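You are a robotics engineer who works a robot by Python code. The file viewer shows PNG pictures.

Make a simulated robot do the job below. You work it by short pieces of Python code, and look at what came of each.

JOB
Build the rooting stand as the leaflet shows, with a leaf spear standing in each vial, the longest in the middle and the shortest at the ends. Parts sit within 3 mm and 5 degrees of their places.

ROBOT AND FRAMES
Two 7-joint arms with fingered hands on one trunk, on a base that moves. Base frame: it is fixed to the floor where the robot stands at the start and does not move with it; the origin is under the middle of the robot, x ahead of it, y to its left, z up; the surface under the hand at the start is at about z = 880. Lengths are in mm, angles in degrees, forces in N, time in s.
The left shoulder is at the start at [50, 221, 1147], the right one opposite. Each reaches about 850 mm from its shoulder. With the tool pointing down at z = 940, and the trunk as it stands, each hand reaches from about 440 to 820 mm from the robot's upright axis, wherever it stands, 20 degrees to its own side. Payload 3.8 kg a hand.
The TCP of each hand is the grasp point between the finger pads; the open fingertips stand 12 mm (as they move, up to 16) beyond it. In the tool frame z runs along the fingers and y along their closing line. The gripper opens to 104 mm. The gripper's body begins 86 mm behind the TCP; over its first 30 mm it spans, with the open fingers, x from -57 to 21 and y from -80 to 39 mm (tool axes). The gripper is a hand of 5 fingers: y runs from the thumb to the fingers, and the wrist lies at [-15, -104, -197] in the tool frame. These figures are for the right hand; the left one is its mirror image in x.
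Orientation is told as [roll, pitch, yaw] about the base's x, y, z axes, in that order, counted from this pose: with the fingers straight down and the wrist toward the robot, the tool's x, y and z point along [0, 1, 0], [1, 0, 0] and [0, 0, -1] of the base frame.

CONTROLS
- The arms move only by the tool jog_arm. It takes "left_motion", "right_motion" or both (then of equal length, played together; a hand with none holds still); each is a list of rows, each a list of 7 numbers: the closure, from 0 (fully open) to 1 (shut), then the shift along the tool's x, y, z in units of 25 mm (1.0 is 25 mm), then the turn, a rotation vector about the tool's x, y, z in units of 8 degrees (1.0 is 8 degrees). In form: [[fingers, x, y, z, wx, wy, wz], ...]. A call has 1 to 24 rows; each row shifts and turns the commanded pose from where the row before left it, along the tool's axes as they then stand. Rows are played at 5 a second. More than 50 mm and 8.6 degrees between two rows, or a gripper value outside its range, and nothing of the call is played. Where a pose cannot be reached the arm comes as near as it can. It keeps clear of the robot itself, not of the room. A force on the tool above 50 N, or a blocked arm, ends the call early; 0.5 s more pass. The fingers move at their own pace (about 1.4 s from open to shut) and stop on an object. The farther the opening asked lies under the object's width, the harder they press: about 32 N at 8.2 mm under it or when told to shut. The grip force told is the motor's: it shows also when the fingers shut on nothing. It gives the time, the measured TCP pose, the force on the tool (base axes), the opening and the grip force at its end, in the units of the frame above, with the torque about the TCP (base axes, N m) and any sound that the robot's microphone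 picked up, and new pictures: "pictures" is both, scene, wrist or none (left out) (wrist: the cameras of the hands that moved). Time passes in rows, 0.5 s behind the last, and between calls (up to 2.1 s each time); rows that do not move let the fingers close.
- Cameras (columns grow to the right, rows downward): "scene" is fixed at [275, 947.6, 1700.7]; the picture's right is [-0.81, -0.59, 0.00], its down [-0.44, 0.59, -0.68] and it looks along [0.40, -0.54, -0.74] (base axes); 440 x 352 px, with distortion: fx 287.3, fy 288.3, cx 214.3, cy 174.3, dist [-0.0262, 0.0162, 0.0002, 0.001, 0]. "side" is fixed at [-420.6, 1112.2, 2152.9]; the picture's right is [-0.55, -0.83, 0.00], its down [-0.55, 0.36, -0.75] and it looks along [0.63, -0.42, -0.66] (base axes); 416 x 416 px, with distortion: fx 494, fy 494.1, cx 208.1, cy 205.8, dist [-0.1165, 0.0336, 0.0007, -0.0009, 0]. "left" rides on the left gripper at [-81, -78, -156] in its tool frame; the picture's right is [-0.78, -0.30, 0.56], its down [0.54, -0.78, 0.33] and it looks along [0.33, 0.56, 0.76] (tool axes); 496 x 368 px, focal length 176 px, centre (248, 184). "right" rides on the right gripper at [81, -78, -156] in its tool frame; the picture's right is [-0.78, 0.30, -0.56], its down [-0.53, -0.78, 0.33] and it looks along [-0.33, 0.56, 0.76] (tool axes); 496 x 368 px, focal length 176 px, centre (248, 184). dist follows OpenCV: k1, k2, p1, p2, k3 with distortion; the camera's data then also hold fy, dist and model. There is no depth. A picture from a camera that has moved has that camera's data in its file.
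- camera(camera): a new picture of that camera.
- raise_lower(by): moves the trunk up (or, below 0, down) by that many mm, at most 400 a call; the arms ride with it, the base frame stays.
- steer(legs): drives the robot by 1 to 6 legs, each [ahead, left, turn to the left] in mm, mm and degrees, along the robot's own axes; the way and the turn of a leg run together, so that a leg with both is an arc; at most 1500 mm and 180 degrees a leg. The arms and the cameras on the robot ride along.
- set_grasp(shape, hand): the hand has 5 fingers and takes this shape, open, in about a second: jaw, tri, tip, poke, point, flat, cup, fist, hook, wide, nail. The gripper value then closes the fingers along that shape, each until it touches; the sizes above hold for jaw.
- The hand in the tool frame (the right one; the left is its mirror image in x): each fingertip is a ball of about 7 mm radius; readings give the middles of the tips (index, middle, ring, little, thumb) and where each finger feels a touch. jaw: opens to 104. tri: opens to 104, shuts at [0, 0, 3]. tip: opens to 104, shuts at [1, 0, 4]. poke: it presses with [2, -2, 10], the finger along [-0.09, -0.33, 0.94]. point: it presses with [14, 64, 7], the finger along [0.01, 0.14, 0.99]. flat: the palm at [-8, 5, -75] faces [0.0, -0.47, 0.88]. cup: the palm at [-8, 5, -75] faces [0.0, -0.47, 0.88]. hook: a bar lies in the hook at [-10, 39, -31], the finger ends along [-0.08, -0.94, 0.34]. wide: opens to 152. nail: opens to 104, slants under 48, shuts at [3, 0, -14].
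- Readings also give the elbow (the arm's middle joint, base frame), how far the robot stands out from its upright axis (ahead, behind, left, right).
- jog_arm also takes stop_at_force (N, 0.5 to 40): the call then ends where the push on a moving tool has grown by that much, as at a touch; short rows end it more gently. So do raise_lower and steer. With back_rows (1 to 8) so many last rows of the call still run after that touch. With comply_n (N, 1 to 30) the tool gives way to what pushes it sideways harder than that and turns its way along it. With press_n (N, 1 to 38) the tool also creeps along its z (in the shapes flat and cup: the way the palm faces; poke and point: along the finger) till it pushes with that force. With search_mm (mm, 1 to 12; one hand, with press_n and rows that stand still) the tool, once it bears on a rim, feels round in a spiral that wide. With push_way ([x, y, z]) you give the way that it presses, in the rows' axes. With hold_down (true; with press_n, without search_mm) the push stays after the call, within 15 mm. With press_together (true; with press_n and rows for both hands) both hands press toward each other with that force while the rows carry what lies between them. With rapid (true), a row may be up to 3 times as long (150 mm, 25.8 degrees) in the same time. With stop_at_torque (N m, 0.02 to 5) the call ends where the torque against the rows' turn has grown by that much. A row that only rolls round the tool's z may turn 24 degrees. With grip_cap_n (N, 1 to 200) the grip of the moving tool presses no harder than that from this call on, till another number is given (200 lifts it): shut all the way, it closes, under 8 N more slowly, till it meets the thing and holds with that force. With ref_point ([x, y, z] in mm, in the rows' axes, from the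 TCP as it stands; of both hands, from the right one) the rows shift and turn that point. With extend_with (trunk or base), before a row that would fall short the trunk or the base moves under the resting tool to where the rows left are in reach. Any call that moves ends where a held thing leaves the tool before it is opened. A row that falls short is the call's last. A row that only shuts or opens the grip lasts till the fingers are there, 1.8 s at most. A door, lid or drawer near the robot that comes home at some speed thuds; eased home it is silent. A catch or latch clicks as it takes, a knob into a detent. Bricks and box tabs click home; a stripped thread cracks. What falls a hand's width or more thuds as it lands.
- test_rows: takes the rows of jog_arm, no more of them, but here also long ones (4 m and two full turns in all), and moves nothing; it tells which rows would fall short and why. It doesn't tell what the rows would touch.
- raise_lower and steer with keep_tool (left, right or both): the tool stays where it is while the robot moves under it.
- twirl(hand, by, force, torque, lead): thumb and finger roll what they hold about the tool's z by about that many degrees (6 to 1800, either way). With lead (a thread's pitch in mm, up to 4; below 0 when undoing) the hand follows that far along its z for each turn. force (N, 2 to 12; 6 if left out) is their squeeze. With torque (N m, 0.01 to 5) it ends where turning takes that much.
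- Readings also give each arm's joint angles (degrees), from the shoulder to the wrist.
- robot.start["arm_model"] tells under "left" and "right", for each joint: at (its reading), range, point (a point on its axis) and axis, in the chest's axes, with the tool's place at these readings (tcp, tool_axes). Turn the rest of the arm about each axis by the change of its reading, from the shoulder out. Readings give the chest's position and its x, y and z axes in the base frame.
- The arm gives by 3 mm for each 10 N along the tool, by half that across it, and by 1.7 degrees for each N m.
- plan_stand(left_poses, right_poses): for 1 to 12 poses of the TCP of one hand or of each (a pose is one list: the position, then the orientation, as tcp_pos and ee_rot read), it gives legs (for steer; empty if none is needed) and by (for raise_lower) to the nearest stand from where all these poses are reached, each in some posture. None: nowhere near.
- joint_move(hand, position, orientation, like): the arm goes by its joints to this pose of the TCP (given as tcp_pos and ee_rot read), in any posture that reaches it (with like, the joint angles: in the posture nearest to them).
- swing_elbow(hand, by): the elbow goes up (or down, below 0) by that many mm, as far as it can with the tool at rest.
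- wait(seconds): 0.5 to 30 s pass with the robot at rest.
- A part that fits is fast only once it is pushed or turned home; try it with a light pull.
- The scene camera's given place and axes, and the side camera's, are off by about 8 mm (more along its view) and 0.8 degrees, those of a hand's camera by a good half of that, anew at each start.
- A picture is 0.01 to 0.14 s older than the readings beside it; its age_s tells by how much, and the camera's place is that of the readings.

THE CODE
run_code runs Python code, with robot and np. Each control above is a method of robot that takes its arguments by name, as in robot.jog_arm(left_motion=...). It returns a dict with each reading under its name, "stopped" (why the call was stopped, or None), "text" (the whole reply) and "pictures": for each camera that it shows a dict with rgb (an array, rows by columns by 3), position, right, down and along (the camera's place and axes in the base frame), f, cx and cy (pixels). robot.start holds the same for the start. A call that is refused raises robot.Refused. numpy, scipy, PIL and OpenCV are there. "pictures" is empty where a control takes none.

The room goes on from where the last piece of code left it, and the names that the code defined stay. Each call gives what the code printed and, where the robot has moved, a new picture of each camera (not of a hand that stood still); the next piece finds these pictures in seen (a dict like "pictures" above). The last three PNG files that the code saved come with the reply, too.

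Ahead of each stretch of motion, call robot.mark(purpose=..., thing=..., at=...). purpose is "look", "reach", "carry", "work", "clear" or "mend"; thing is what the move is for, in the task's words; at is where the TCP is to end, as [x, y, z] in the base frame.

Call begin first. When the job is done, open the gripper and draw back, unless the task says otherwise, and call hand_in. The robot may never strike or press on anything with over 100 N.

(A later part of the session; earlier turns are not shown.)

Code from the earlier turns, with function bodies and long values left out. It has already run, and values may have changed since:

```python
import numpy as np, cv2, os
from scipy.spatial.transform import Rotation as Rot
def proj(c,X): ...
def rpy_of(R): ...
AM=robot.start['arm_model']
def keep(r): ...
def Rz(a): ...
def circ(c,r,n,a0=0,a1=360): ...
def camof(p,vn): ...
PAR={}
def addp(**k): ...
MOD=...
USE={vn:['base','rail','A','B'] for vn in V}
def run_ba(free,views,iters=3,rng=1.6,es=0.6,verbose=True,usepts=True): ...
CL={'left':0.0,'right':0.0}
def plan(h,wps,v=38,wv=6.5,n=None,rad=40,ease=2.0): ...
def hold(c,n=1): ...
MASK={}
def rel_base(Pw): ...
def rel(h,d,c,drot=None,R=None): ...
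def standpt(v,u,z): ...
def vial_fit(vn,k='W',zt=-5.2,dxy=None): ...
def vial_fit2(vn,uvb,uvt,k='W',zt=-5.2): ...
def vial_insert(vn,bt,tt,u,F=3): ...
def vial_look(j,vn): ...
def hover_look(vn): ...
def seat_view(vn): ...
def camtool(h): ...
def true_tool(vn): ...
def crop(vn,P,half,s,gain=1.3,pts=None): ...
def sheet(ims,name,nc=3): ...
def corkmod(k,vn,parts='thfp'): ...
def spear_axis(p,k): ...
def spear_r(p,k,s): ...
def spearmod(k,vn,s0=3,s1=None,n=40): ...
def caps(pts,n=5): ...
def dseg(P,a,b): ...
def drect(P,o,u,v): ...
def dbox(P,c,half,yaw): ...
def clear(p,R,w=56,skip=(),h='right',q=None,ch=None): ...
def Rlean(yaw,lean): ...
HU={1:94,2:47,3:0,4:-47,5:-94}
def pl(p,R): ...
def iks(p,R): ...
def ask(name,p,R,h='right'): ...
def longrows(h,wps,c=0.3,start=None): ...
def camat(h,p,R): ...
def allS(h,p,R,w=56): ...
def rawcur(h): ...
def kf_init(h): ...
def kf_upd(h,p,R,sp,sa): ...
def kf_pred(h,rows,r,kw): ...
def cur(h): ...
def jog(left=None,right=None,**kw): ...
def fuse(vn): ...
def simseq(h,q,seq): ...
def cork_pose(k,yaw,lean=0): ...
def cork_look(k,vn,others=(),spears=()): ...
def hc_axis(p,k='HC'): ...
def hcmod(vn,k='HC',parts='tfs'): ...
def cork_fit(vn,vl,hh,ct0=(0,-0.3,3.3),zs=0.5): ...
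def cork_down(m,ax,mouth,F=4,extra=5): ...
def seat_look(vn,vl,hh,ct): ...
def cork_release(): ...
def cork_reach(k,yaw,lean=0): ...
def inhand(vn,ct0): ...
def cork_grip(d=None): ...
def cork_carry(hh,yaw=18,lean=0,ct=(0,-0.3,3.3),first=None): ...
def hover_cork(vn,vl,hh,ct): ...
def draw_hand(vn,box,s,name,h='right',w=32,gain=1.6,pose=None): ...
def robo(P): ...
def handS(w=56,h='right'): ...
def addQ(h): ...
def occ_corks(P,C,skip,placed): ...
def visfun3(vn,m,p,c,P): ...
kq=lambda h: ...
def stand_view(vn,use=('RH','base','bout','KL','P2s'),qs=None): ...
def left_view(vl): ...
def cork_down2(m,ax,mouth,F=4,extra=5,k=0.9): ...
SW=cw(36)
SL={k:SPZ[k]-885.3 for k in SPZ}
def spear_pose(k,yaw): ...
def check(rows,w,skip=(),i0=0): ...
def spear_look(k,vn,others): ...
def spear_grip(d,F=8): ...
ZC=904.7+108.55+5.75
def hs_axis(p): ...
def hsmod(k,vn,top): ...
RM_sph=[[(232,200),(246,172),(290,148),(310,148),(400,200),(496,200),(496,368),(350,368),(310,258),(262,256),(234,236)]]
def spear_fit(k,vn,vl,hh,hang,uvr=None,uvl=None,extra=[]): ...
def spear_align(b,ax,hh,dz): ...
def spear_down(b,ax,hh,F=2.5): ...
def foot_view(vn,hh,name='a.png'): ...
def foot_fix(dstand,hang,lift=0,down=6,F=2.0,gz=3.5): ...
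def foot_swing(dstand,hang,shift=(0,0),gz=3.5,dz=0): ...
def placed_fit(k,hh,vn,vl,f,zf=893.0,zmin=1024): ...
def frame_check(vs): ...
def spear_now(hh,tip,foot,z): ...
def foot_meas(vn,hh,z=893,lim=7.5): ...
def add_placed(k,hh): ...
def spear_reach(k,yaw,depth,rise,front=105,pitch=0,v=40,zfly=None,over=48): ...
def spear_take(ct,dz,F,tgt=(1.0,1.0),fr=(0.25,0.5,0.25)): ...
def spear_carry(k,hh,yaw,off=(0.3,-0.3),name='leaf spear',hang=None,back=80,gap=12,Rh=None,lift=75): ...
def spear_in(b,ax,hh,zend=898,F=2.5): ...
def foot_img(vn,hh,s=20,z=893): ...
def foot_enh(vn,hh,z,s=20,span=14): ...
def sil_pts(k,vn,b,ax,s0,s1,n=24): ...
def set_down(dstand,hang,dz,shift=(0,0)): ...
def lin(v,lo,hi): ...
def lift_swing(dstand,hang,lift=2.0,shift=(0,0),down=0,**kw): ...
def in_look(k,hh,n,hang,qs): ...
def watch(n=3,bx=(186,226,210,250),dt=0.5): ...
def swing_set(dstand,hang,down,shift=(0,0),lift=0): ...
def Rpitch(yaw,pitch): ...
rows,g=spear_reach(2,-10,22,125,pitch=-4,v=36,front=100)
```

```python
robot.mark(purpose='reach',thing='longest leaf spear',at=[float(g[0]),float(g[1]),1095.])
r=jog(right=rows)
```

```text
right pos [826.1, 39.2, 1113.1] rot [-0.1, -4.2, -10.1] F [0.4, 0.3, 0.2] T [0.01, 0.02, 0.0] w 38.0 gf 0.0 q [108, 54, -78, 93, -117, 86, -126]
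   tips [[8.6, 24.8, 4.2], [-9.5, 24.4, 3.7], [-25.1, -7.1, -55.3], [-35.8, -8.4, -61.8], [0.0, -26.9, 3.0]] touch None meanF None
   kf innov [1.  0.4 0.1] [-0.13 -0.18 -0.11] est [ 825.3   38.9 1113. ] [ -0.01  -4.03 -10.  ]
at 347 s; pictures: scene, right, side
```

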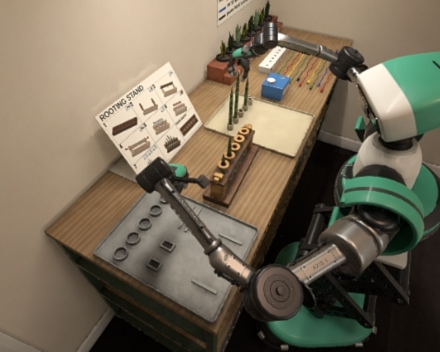

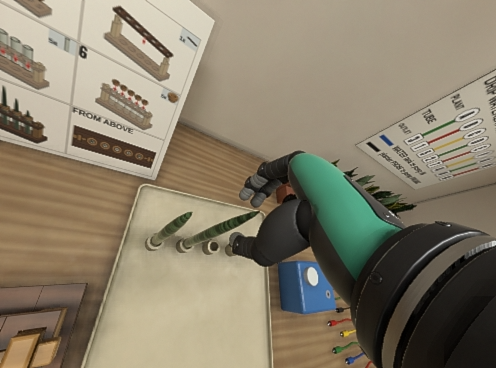

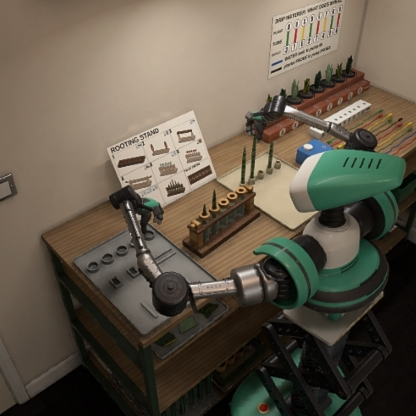

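```python
ct=spear_look(2,'right99',(1,4))
```

```text
right99 S2@right99 100 med|r| px 0.15; right99 S1@right99 98 med|r| px 0.16; 
   cam innov [0.1 3.  0.9] [-0.39  0.05  0.2 ] est [ 825.4   40.  1113.5] [-0.13 -4.04 -9.93]
tool [ 825.4   42.  1113.9] [-0.4  -4.04 -9.78] spear at fingertip level in tool [-2.05  0.66  3.57] tip [ -2.2   2.4 -20.9]
at 347 s; pictures: a.png
```

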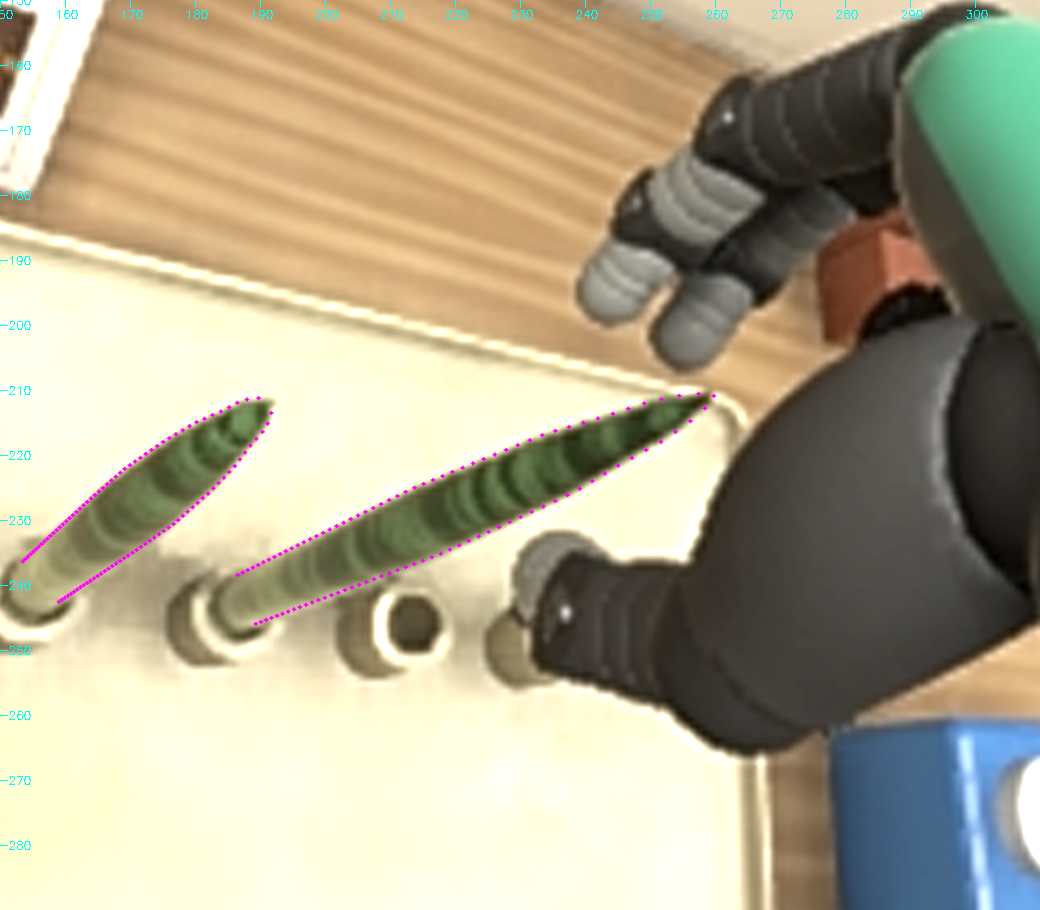

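```python
def spear_take(ct,dz,F,tgt=(1.0,1.0),fr=(0.4,0.6)):
    R=cur('right')[1]; d=np.array([ct[0]-tgt[0],ct[1]-tgt[1],0])+R.T@np.array([0,0,-dz])
    rows=[[SW]+[float(x) for x in d*f/25]+[0,0,0] for f in fr]+hold(1,1)
    r=jog(right=rows,grip_cap_n=F)
    return r
r=spear_take(ct,19,3.5,tgt=(1.3,1.0))
```

```text
right pos [823.3, 36.0, 1095.0] rot [-0.1, -4.0, -10.0] F [0.3, 0.3, -0.2] T [-0.02, 0.0, 0.0] w 0.0 gf 3.2 q [106, 55, -79, 95, -118, 85, -124]
   tips [[7.2, -2.1, 3.5], [-8.0, 6.1, 2.6], [-24.8, -6.9, -59.7], [-36.7, -7.7, -64.9], [-0.9, -10.7, 3.4]] touch [[2.5, -2.1, 1.6], [-4.0, 1.8, 3.8], None, None, [-1.3, -4.6, 3.7]] meanF None
   kf innov [-1.2 -0.8  0.5] [ 0.04  0.03 -0.07] est [ 824.3   36.7 1094.5] [-0.13 -4.03 -9.94]
at 350 s; pictures: scene, right, side
```

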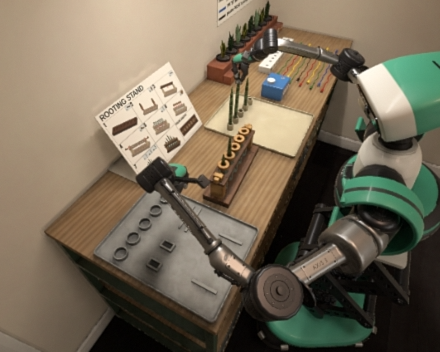

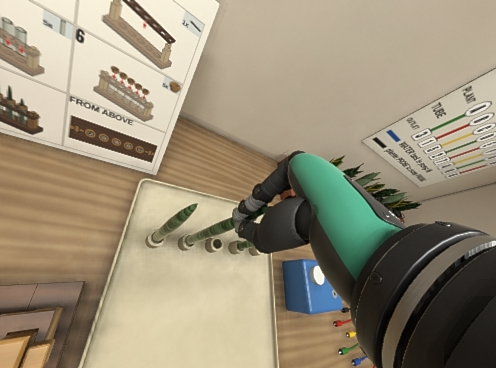

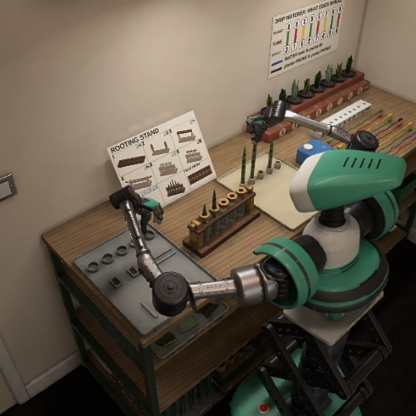

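```python
rows,hang=spear_carry(2,3,20,off=(-0.8,-0.3),name='longest leaf spear',Rh=Rpitch(20,-4.5)); print(hang)
print([np.round(q).astype(int).tolist() for q,Qq in plan.poses[7:]]); print(np.array(AM['right']['range']).T)
```

```text
spear clearance (21.0, 'corks') [(16.5, 'corks'), (6.3, 'corks'), (4.5, 'corks')]
[[824, 37, 1097], [824, 37, 1108], [824, 37, 1131], [820, 37, 1159], [803, 39, 1182], [779, 41, 1198], [756, 49, 1213]]
19 rows (39.5, 'index', 'S1')
q end [ 122.   24.  -69.   94. -102.   97. -123.] min [ 107.   24.  -79.   89. -118.   85. -129.] max [ 123.   55.  -69.   98. -101.  103. -123.]
every row is in reach
209.22804240047708
[[739, 67, 1227], [729, 92, 1239], [721, 118, 1247], [712, 145, 1253], [703, 172, 1256], [694, 199, 1256], [686, 227, 1256], [677, 254, 1256], [668, 281, 1256], [662, 301, 1252], [661, 304, 1242], [661, 304, 1240]]
[[ -66.  -23. -147.    2. -164. -115. -172.]
 [ 170.  147.  147.  144.  164.  115.  172.]]
at 350 s; pictures: scene, side
```

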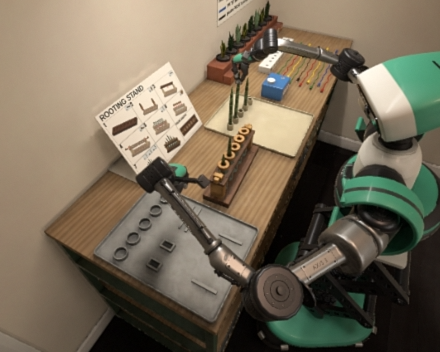

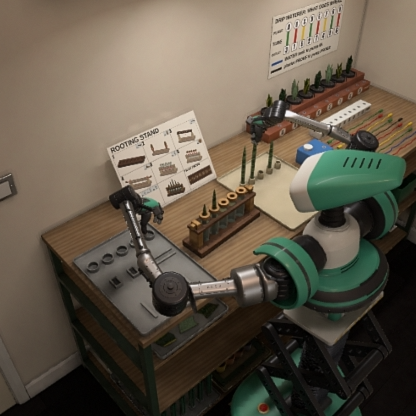

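```python
r=jog(right=rows)
```

```text
right pos [659.1, 303.1, 1241.2] rot [0.0, -4.4, 20.0] F [-0.1, 0.1, 0.6] T [-0.05, -0.05, 0.02] w 0.0 gf 3.4 q [122, 24, -69, 94, -102, 97, -123]
   tips [[9.0, 0.1, 2.7], [-7.8, 3.9, 3.2], [-24.5, -6.1, -60.6], [-36.0, -6.2, -67.0], [-0.2, -8.2, 3.8]] touch [[4.3, -0.9, 4.6], [-2.8, 3.1, 3.1], None, None, [0.1, -2.0, 3.3]] meanF None
   kf innov [-1.6 -1.2  0.9] [-0.03  0.09 -0.  ] est [ 660.2  304.  1240.5] [ 0.01 -4.49 20.02]
at 354 s; pictures: scene, right, side
```

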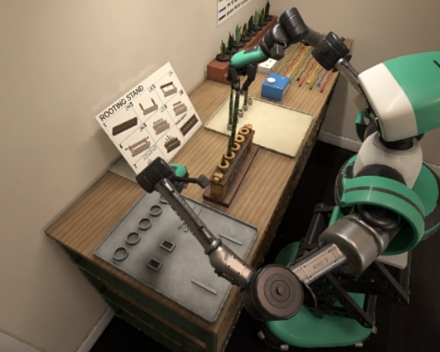

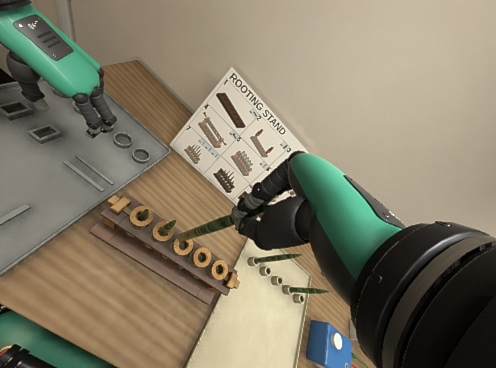

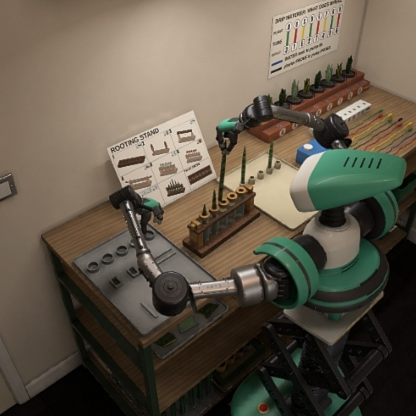

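```python
stand_view('right100',qs=[4,5]); left_view('left100')
Q=np.array([PAR['Q3x'],PAR['Q3y'],ZC])
sheet([crop(v,Q+[0,0,25],30,8,gain=1.7,pts=circ(Q,9,16)[0]) for v in ('right100','left100')],'b.png',2)
```

```text
right100 RH 94 med|r| px 0.29; right100 base 15 med|r| px 0.15; right100 bout 36 med|r| px 0.11; right100 KL 34 med|r| px 0.31; right100 P2s 53 med|r| px 0.2; right100 Q4@right100 49 med|r| px 0.1; right100 Q5@right100 46 med|r| px 0.22; 
   cam innov [-0.7 -0.6 -0.8] [-0.05  0.01  0.05] est [ 659.9  303.7 1240.2] [-0.01 -4.49 20.05]
at 354 s; pictures: b.png
```

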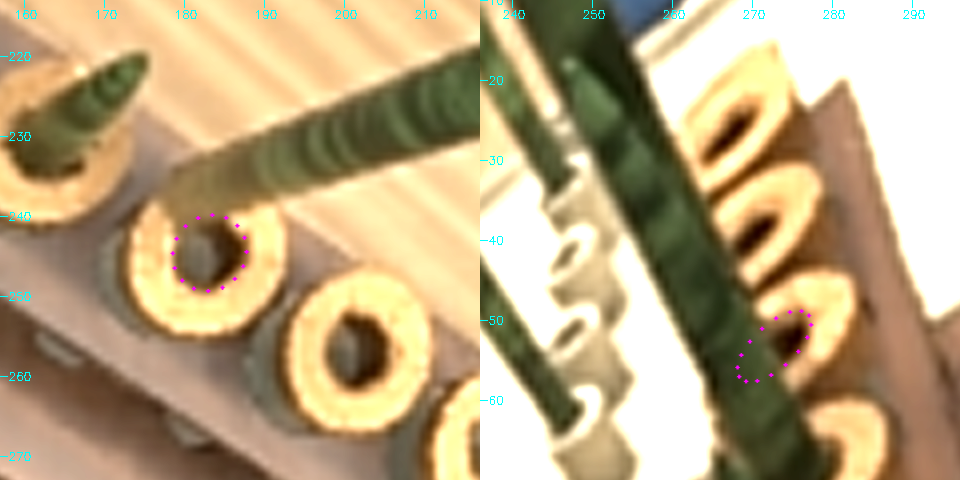

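```python
def ray_z(vn,uv,z):
    c=camof(PAR,vn); X=np.r_[standpt(0,0,z)[:2],z]
    from scipy.optimize import least_squares
    s=least_squares(lambda x:proj(c,np.r_[x,z])[0]-np.array(uv),X[:2]); return np.r_[s.x,z]
def spear_fit1(k,vn,vl,hh,hang,uv,sz=0.8):
    pt,Rt=true_tool(vn); g=pt+Rt@np.array([0.0,0.3,3.5]); b=ray_z(vn,uv,pt[2]-hang)
    a=(g-b)/(g-b)[2]; addp(HSbx=(b[0],2),HSby=(b[1],2),HSbz=(b[2],sz),HSa=(np.degrees(np.arctan(a[0])),0.6),HSb=(np.degrees(np.arctan(a[1])),0.6))
    sv=(list(USE[vn]),MASK[vn]); MASK[vn]=RM_sph; USE[vn]=[hsmod(k,vn,hang-14)]; hsmod(k,vl,hang-14)
    sd=run_ba(['HSbx','HSby','HSbz','HSa','HSb'],[vn],iters=5,rng=2.0,usepts=False)
    b,ax=hs_axis(PAR); gg=b+ax*(g[2]-b[2])/ax[2]; Q=np.array([PAR[f'Q{hh}x'],PAR[f'Q{hh}y'],ZC])
    print('foot-hole',np.round(b-Q,2),'grip-hole',np.round(gg-Q,2),'grip in tool',np.round(Rt.T@(gg-pt),2),'hang',round(pt[2]-b[2],1),'tilt',round(PAR['HSa'],2),round(PAR['HSb'],2),{a:round(float(v),2) for a,v in sd.items()})
    vs=(vn,vl); ims=[crop(v,b+ax*25,30,8,gain=1.9,pts=np.vstack([MOD['HS@'+v](PAR)[0],circ(Q,9,16)[0]])) for v in vs]+[crop(vn,b+ax*(hang-10),30,8,gain=1.9,pts=sil_pts(k,vn,b,ax,hang-90,SL[k]-3,30)),crop(vl,b+ax*25,30,8,gain=2.5)]; sheet(ims,'a.png',2)
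    USE[vn],MASK[vn]=sv; return b,ax
b,ax=spear_fit1(2,'right100','left100',3,209.2,(181.3,237.2))
```

```text
right100 HS@right100 74 med|r| px 0.1; 
foot-hole [ 2.17 15.02 11.53] grip-hole [ -0.72   1.99 217.29] grip in tool [1.8  0.75 3.53] hang 209.2 tilt -0.81 -3.62 {'HSbx': 0.52, 'HSby': 0.33, 'HSbz': 0.79, 'HSa': 0.46, 'HSb': 0.24}
at 354 s; pictures: a.png
```

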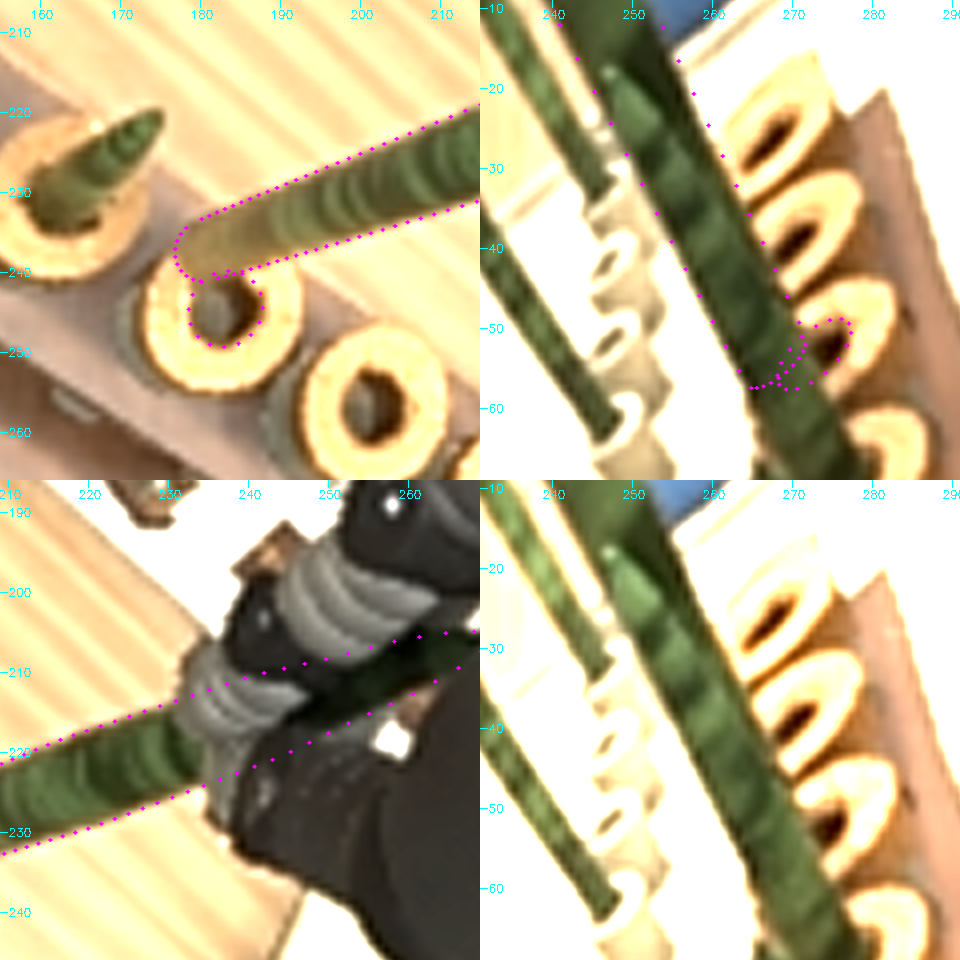

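```python
rows,R2=spear_align(b,ax,3,b[2]-ZC-6.5)
r=jog(right=rows)
```

```text
shift [ 0.78 -1.75  0.53] turn [-3.62  0.8   0.  ]
right pos [662.9, 302.5, 1235.4] rot [-3.1, -2.6, 20.1] F [0.3, -0.3, -0.8] T [-0.05, -0.01, 0.0] w 0.0 gf 3.0 q [123, 22, -71, 92, -101, 99, -125]
   tips [[9.3, -1.4, 3.3], [-7.8, 3.9, 3.2], [-24.5, -6.1, -60.6], [-36.0, -6.2, -67.0], [0.0, -9.5, 2.8]] touch [[5.0, -0.7, 3.8], [-2.5, 3.6, 3.2], None, None, [0.5, -1.5, 2.4]] meanF None
   kf innov [ 2.2  0.5 -0.3] [ 0.07 -0.09 -0.13] est [ 661.   302.1 1235.7] [-3.13 -2.5  20.22]
at 355 s; pictures: scene, right, side
```

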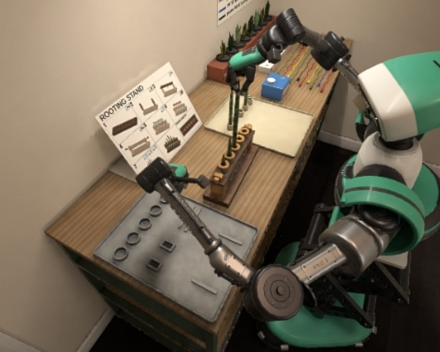

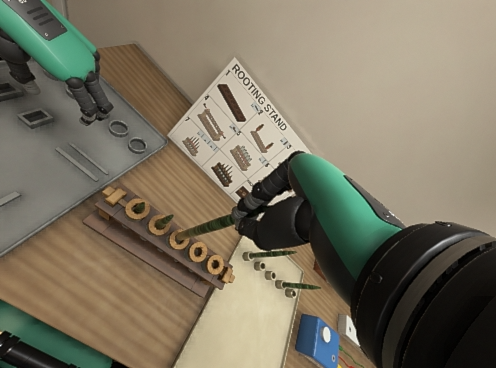

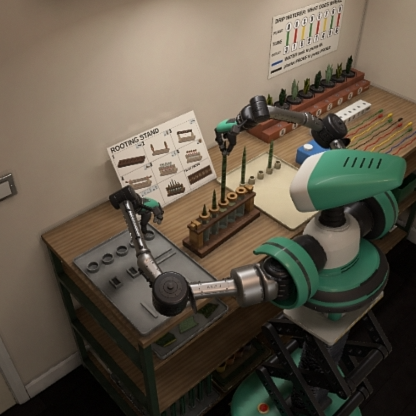

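```python
stand_view('right101',qs=[4,5]); left_view('left101')
uv=proj(camof(PAR,'right101'),np.r_[Q[:2],ZC+6.5])[0]; print(uv)
b,ax=spear_fit1(2,'right101','left101',3,209.6,uv)
```

```text
right101 RH 95 med|r| px 0.39; right101 base 15 med|r| px 0.32; right101 bout 36 med|r| px 0.09; right101 KL 37 med|r| px 0.24; right101 P2s 53 med|r| px 0.46; right101 Q4@right101 50 med|r| px 0.12; right101 Q5@right101 47 med|r| px 0.17; 
   cam innov [ 0.5  0.3 -0.1] [ 0.18 -0.05 -0.02] est [ 661.2  302.1 1235.7] [-3.1  -2.52 20.21]
[180.54 238.35]
right101 HS@right101 79 med|r| px 0.11; 
foot-hole [1.29 4.89 6.96] grip-hole [  1.42   0.74 213.1 ] grip in tool [1.75 0.96 3.44] hang 209.6 tilt 0.04 -1.15 {'HSbx': 0.64, 'HSby': 0.39, 'HSbz': 0.79, 'HSa': 0.46, 'HSb': 0.25}
at 355 s; pictures: a.png
```

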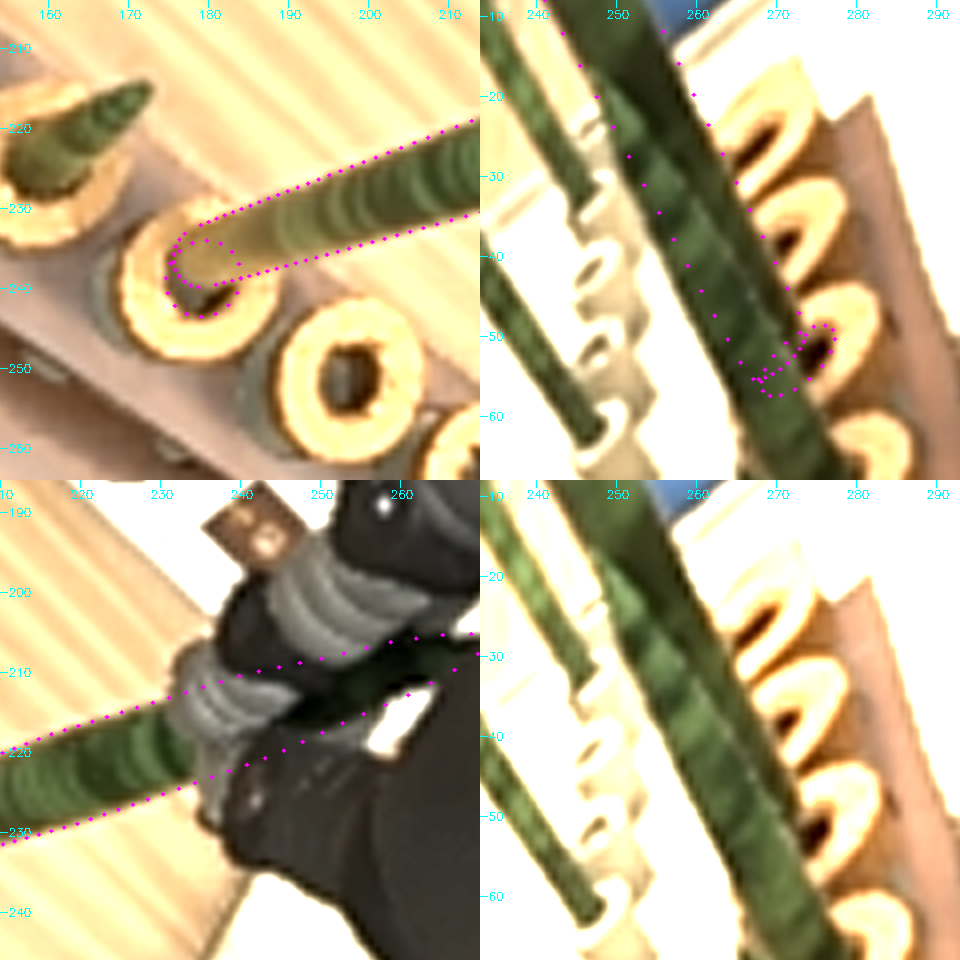

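```python
r=keep(robot.wait(seconds=1.0)); print(r['right_fingertips'],r['right_touch'],r['right_finger_force'],r['right_width'])
stand_view('right102',qs=[4,5]); left_view('left102')
uv=proj(camof(PAR,'right102'),b)[0]
b,ax=spear_fit1(2,'right102','left102',3,209.6,uv)
```

```text
[[9.3, -1.4, 3.3], [-7.8, 3.9, 3.2], [-24.5, -6.1, -60.6], [-36.0, -6.2, -67.0], [0.0, -9.5, 2.8]] [[3.9, -0.8, 3.7], [-3.0, 2.9, 4.2], None, None, [-0.1, -1.6, 2.8]] 3.0 0.0
right102 RH 92 med|r| px 0.35; right102 base 14 med|r| px 0.29; right102 bout 36 med|r| px 0.07; right102 KL 37 med|r| px 0.23; right102 P2s 53 med|r| px 0.37; right102 Q4@right102 50 med|r| px 0.09; right102 Q5@right102 47 med|r| px 0.17; 
   cam innov [ 0.6  0.1 -1. ] [ 0.16 -0.03 -0.04] est [ 661.3  302.2 1235.5] [-3.07 -2.53 20.2 ]
right102 HS@right102 77 med|r| px 0.09; 
foot-hole [0.09 5.21 6.  ] grip-hole [  1.29   0.55 212.22] grip in tool [1.74 0.63 3.43] hang 209.7 tilt 0.33 -1.3 {'HSbx': 0.56, 'HSby': 0.35, 'HSbz': 0.79, 'HSa': 0.46, 'HSb': 0.25}
at 356 s; pictures: scene, side, a.png
```

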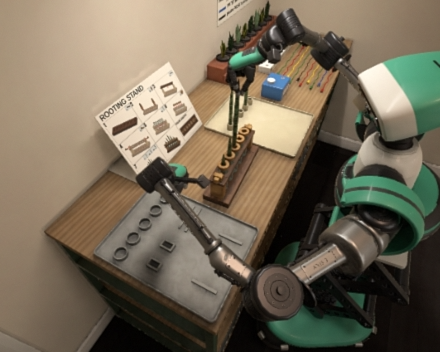

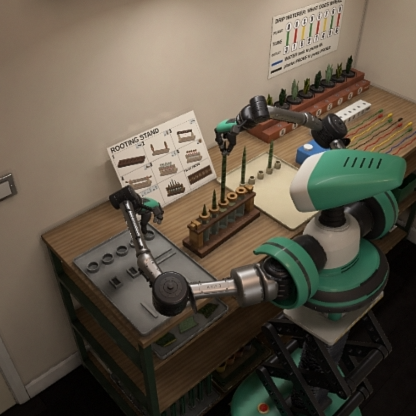

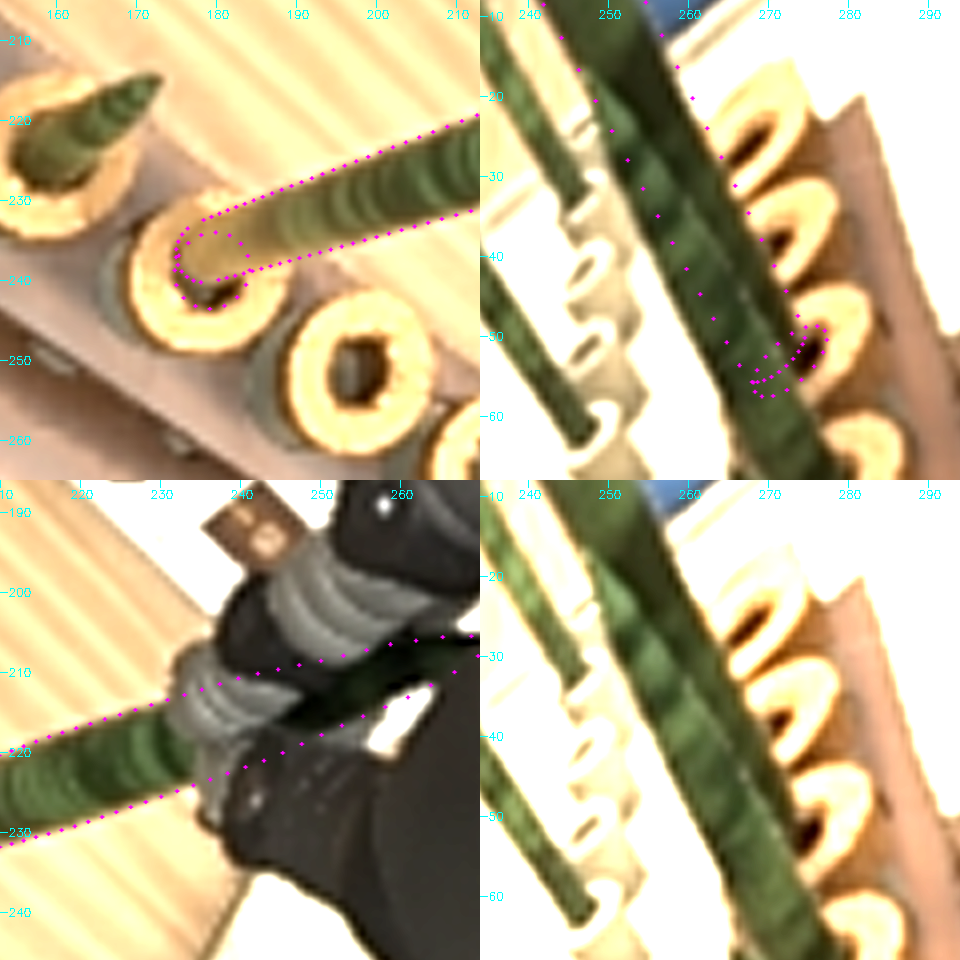

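```python
def amp(b,ax,hang,gain):
    g=b+ax*(hang-3.5)/ax[2]; b2=g+(b-g)*np.array([gain,gain,1]); a=(g-b2)/np.linalg.norm(g-b2); return b2,a
def spear_in(b,ax,hh,zend=898,F=2.5):
    gap=b[2]-ZC; rows,R2=spear_align(b,ax,hh,gap-5); tot=ZC+5-zend; last=[9,4]; first=[1,2,3,4,5,10]
    mid=(tot-sum(first)-sum(last))/5
    rows+=[rel('right',[0,0,-s],CL['right'],R=R2) for s in first+[mid]*5+last]
    z0=cur('right')[0][2]; r=jog(right=rows,stop_at_force=F); print('foot z',round(b[2]-(z0-cur('right')[0][2]),1)); return r
b2,a2=amp(b,ax,209.7,1.35)
r=spear_in(b2,a2,3,zend=897)
```

```text
shift [-1.32 -0.42  0.15] turn [-1.75 -0.45  0.  ]
right pos [659.5, 301.9, 1106.8] rot [-4.6, -2.5, 20.1] F [0.1, 0.3, -0.3] T [-0.01, -0.01, -0.02] w 0.0 gf 2.7 q [112, 28, -79, 109, -111, 92, -115]
   tips [[9.3, -1.4, 3.3], [-7.8, 3.9, 3.2], [-24.5, -6.1, -60.6], [-36.0, -6.2, -67.0], [0.0, -9.5, 2.8]] touch [[4.1, -1.3, 3.9], [-3.2, 3.5, 3.1], None, None, [0.4, -1.1, 3.6]] meanF None
   kf innov [-0.5  0.2 -0.8] [ 0.31 -0.05 -0.16] est [ 659.9  301.8 1107.5] [-4.85 -2.36 20.26]
foot z 897.1
at 363 s; pictures: scene, right, side
```

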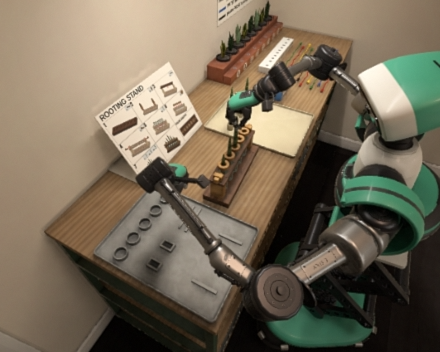

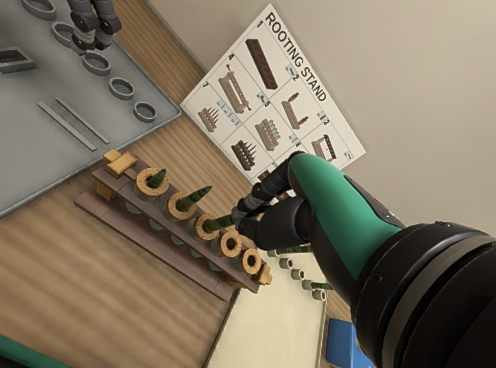

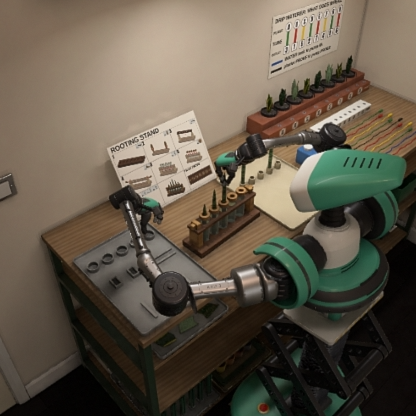

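```python
f=in_look(2,3,103,209.7,[1,4,5])
```

```text
right103 RH 85 med|r| px 0.34; right103 base 34 med|r| px 0.19; right103 bout 36 med|r| px 0.13; right103 KL 34 med|r| px 0.41; right103 P2s 54 med|r| px 0.34; right103 Q1@right103 45 med|r| px 0.51; right103 Q4@right103 28 med|r| px 0.21; right103 Q5@right103 12 med|r| px 0.4; 
   cam innov [-1.9 -0.6  0.6] [ 0.36 -0.14  0.01] est [ 659.5  301.7 1107.7] [-4.79 -2.4  20.26]
[ 658.   301.2 1108.2] 898.5
right103 foot -1.75 0.5 2.8
at 363 s; pictures: a.png
```

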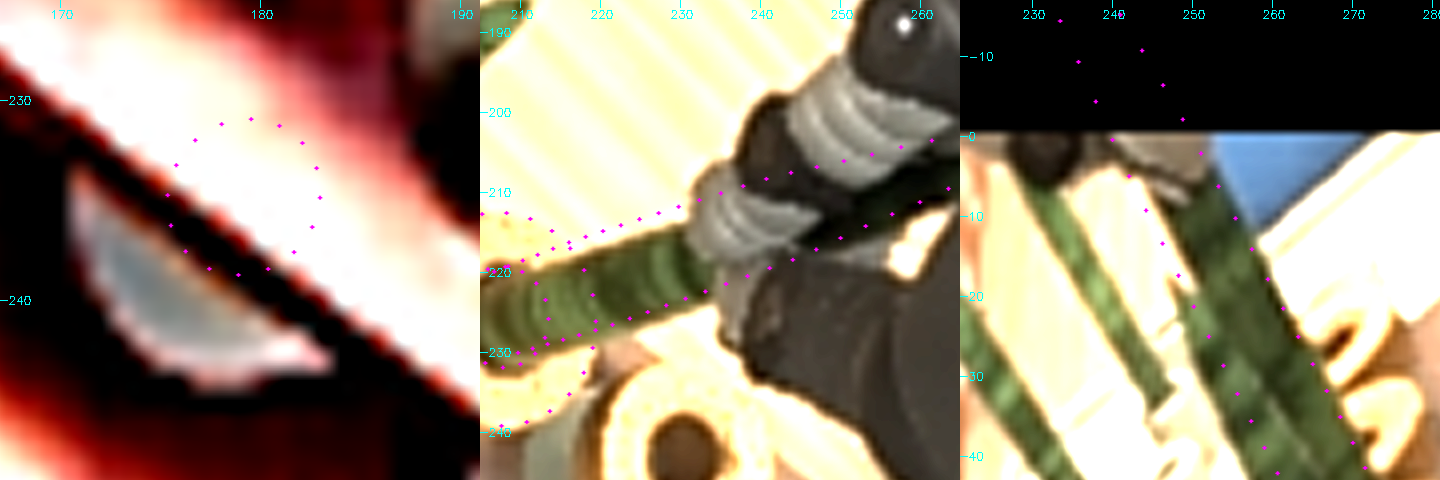

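```python
def upper_fit(k,hh,vn,vl,zf,zr=(1026,1092),zl=((1040,1075),(1030,1085)),name='a.png',maskr=RM_sph,sp=1.5):
    b0=standpt(0,HU[hh],zf)
    addp(HSbx=(b0[0],3),HSby=(b0[1],3),HSbz=(zf,0.3),HSa=(0.,sp),HSb=(0.,sp))
    vs=[v for v in (vn,vl) if v]; sv={v:(list(USE[v]),MASK[v]) for v in vs}
    for v in vs:
        cp=camof(PAR,v)['position']; Z=(zr,zr) if v==vn else zl
        Ss=[np.linspace(z[0]-zf,z[1]-zf,24) if z else np.zeros(0) for z in Z]
        def fm(p,cp=cp,Ss=Ss):
            b,ax=hs_axis(p); e=np.cross(ax,cp-b); e/=np.linalg.norm(e); out=[]
            for sg,S in zip((1,-1),Ss): out.append(b+ax*S[:,None]+sg*e*spear_r(p,k,SL[k]-S)[:,None])
            out=np.vstack(out); return out,np.tile(ax,(len(out),1))
        MOD['PS@'+v]=fm; USE[v]=['PS@'+v]
        if v==vn: MASK[v]=maskr
    sd=run_ba(['HSbx','HSby','HSa','HSb'],vs,iters=5,rng=2.5,usepts=False); b,ax=hs_axis(PAR); o=np.array([0,HU[hh],0])
    print('foot',np.round(rel_base(b)-o,2),'at cork',np.round(rel_base(b+ax*(1012-zf))-o,2),'at grip',np.round(rel_base(b+ax*(cur('right')[0][2]-3.5-zf))-o,2),'tip',np.round(rel_base(b+ax*SL[k])-o,2),{a:round(float(v),2) for a,v in sd.items()})
    sheet([crop(v,b+ax*(np.mean(zr)-zf),30,8,gain=1.7,pts=MOD['PS@'+v](PAR)[0]) for v in vs],name,2)
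    for v in vs: USE[v],MASK[v]=sv[v]
    return b,ax
print(np.round(rel_base(Q)-[0,HU[3],0],2))
b,ax=upper_fit(2,3,'right103','left103',898.0,zl=((1072,1085),(1030,1085)))
```

```text
[ -0.89  -0.15 114.31]
right103 PS@right103 39 med|r| px 0.08; left103 PS@left103 31 med|r| px 0.1; 
foot [-1.35 -1.78 -6.69] at cork [ -1.17  -1.91 107.31] at grip [ -1.02  -2.02 199.49] tip [ -0.95  -2.07 243.01] {'HSbx': 2.21, 'HSby': 1.51, 'HSa': 0.7, 'HSb': 0.53}
at 363 s; pictures: a.png
```

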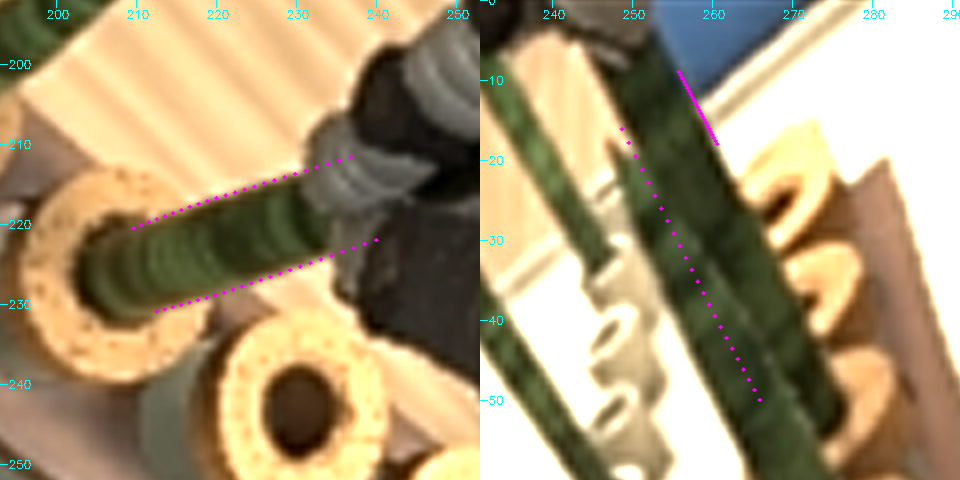

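```python
b,ax=upper_fit(2,3,'right103','left103',898.0,zl=((1024,1092),(1087,1098)))
```

```text
right103 PS@right103 39 med|r| px 0.08; left103 PS@left103 48 med|r| px 0.1; 
foot [-1.04 -2.11 -6.69] at cork [ -1.11  -1.99 107.31] at grip [ -1.16  -1.89 199.49] tip [ -1.19  -1.85 243.01] {'HSbx': 1.23, 'HSby': 1.45, 'HSa': 0.4, 'HSb': 0.52}
at 363 s; pictures: a.png
```

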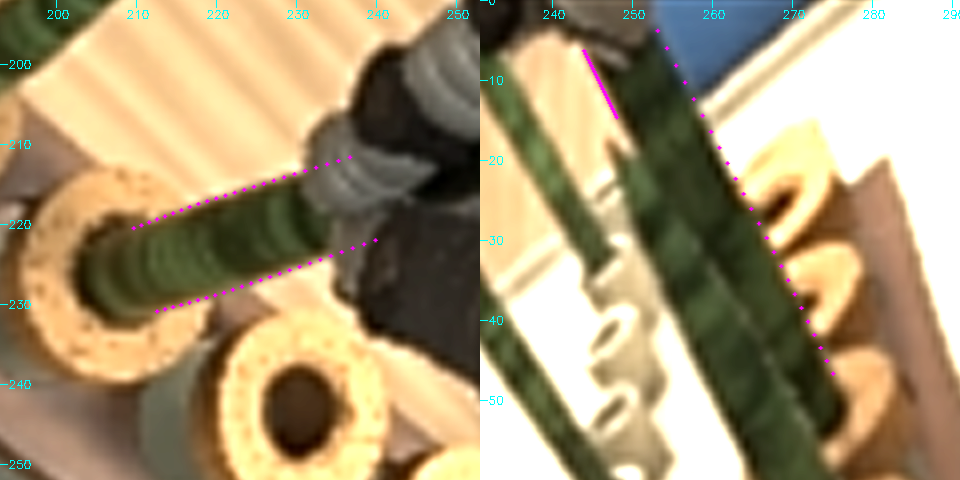

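```python
B=Rz(PAR['byaw']); sh=B@np.array([0.7,1.7,0])
rows=[rel('right',sh*0.7-[0,0,1],1),rel('right',sh*0.3-[0,0,1.5],1),rel('right',[0,0,-2],1),rel('right',[0,0,-1.5],1),rel('right',[0,0,-1.0],1)]
r=jog(right=rows)
```

```text
right pos [660.8, 304.1, 1102.9] rot [-4.6, -2.6, 20.1] F [-0.4, -0.7, 2.0] T [0.03, 0.02, 0.03] w 0.0 gf 2.9 q [112, 28, -79, 109, -112, 92, -114]
   tips [[9.3, -1.4, 3.3], [-7.8, 3.9, 3.2], [-24.5, -6.1, -60.6], [-36.0, -6.2, -67.0], [0.0, -9.5, 2.8]] touch [[4.0, -0.8, 3.4], [-3.7, 1.7, 3.9], None, None, [-0.2, -2.5, 3.4]] meanF None
   kf innov [1.  0.6 2.2] [ 0.25 -0.13 -0.15] est [ 659.9  303.6 1100.9] [-4.78 -2.41 20.25]
at 364 s; pictures: scene, right, side
```

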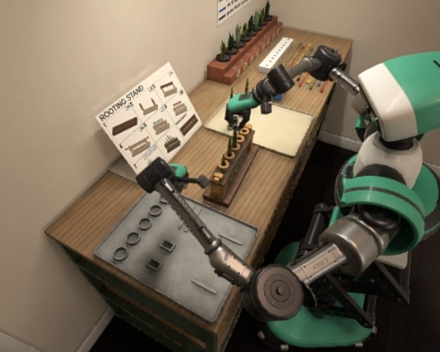

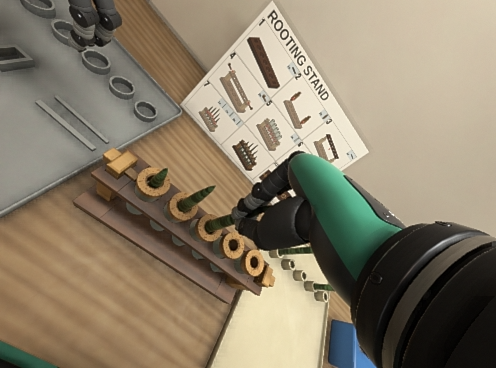

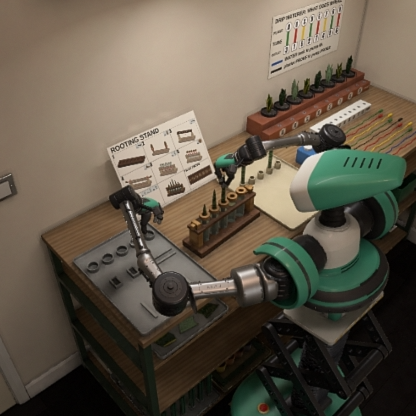

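```python
stand_view('right104',qs=[1,4,5]); left_view('left104'); print(np.round(true_tool('right104')[0],1))
b,ax=upper_fit(2,3,'right104','left104',893.0,zr=(1026,1086),zl=((1024,1086),(1082,1092)))
```

```text
right104 RH 86 med|r| px 0.34; right104 base 35 med|r| px 0.23; right104 bout 36 med|r| px 0.13; right104 KL 34 med|r| px 0.28; right104 P2s 53 med|r| px 0.31; right104 Q1@right104 42 med|r| px 0.42; right104 Q4@right104 20 med|r| px 0.31; right104 Q5@right104 15 med|r| px 0.38; 
   cam innov [-0.5 -1.2  1. ] [ 0.46 -0.19  0.06] est [ 659.9  303.4 1101.1] [-4.72 -2.46 20.26]
[ 659.5  302.4 1101.9]
right104 PS@right104 37 med|r| px 0.05; left104 PS@left104 42 med|r| px 0.11; 
foot [  1.84  -0.18 -11.69] at cork [  1.39  -0.82 107.3 ] at grip [  1.07  -1.29 192.86] tip [  0.9   -1.53 238.  ] {'HSbx': 1.32, 'HSby': 1.54, 'HSa': 0.42, 'HSb': 0.55}
at 364 s; pictures: a.png
```

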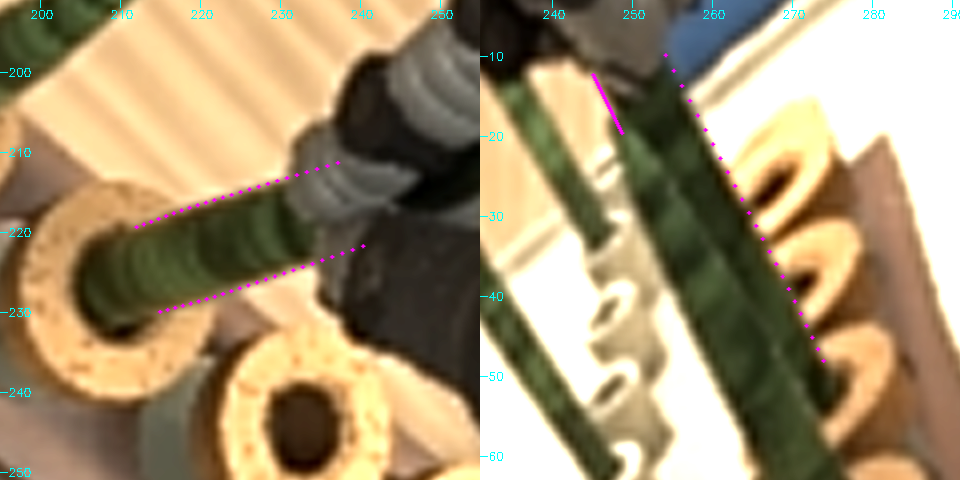

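```python
robot.mark(purpose='clear',thing='longest leaf spear',at=[660.,303.5,1180.])
r=jog(right=hold(SW,1))
```

```text
right pos [660.3, 301.8, 1101.4] rot [-4.6, -2.6, 20.2] F [-0.1, 0.3, -0.5] T [0.0, -0.01, 0.0] w 36.9 gf 0.1 q [111, 28, -79, 109, -112, 92, -114]
   tips [[8.8, 24.4, 3.5], [-8.7, 26.1, 4.2], [-24.5, -7.1, -55.3], [-37.7, -8.3, -62.4], [0.4, -25.6, 2.9]] touch None meanF [-0.15, 0.16, 0.84]
at 365 s; pictures: scene, right, side
```

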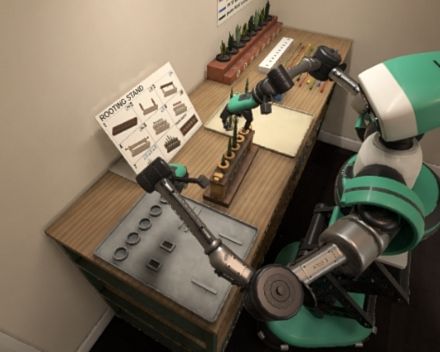

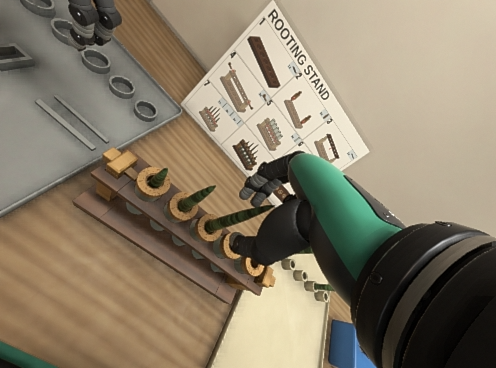

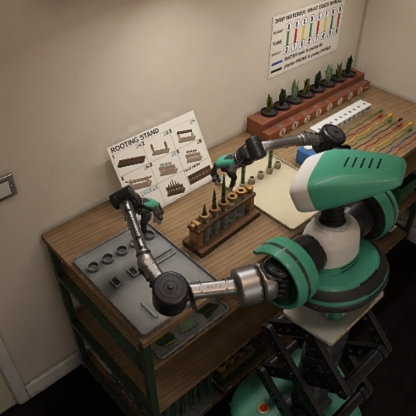

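```python
stand_view('right105',qs=[1,3,4,5]); left_view('left105'); print(np.round(true_tool('right105')[0],1))
RM_open=[[(268,212),(283,193),(400,200),(496,368),(262,268),(230,250),(230,231),(256,233)]]
b,ax=upper_fit(2,3,'right105','left105',893.0,zr=(1026,1130),zl=((1024,1095),(1082,1095)),maskr=RM_open)
```

```text
right105 RH 88 med|r| px 0.48; right105 base 35 med|r| px 0.21; right105 bout 37 med|r| px 0.11; right105 KL 34 med|r| px 0.32; right105 P2s 53 med|r| px 0.27; right105 Q1@right105 42 med|r| px 0.58; right105 Q3@right105 43 med|r| px 0.13; right105 Q4@right105 18 med|r| px 0.17; right105 Q5@right105 15 med|r| px 0.29; 
   cam innov [ 0.3 -0.6 -0.7] [ 0.2  -0.02 -0.  ] est [ 659.9  303.3 1101. ] [-4.7  -2.48 20.26]
[ 660.2  302.8 1100.4]
right105 PS@right105 47 med|r| px 0.07; left105 PS@left105 48 med|r| px 0.12; 
foot [  1.3   -0.66 -11.69] at cork [  0.54  -0.82 107.3 ] at grip [ -0.    -0.93 192.76] tip [ -0.29  -0.99 238.  ] {'HSbx': 1.27, 'HSby': 1.0, 'HSa': 0.4, 'HSb': 0.3}
at 365 s; pictures: a.png
```

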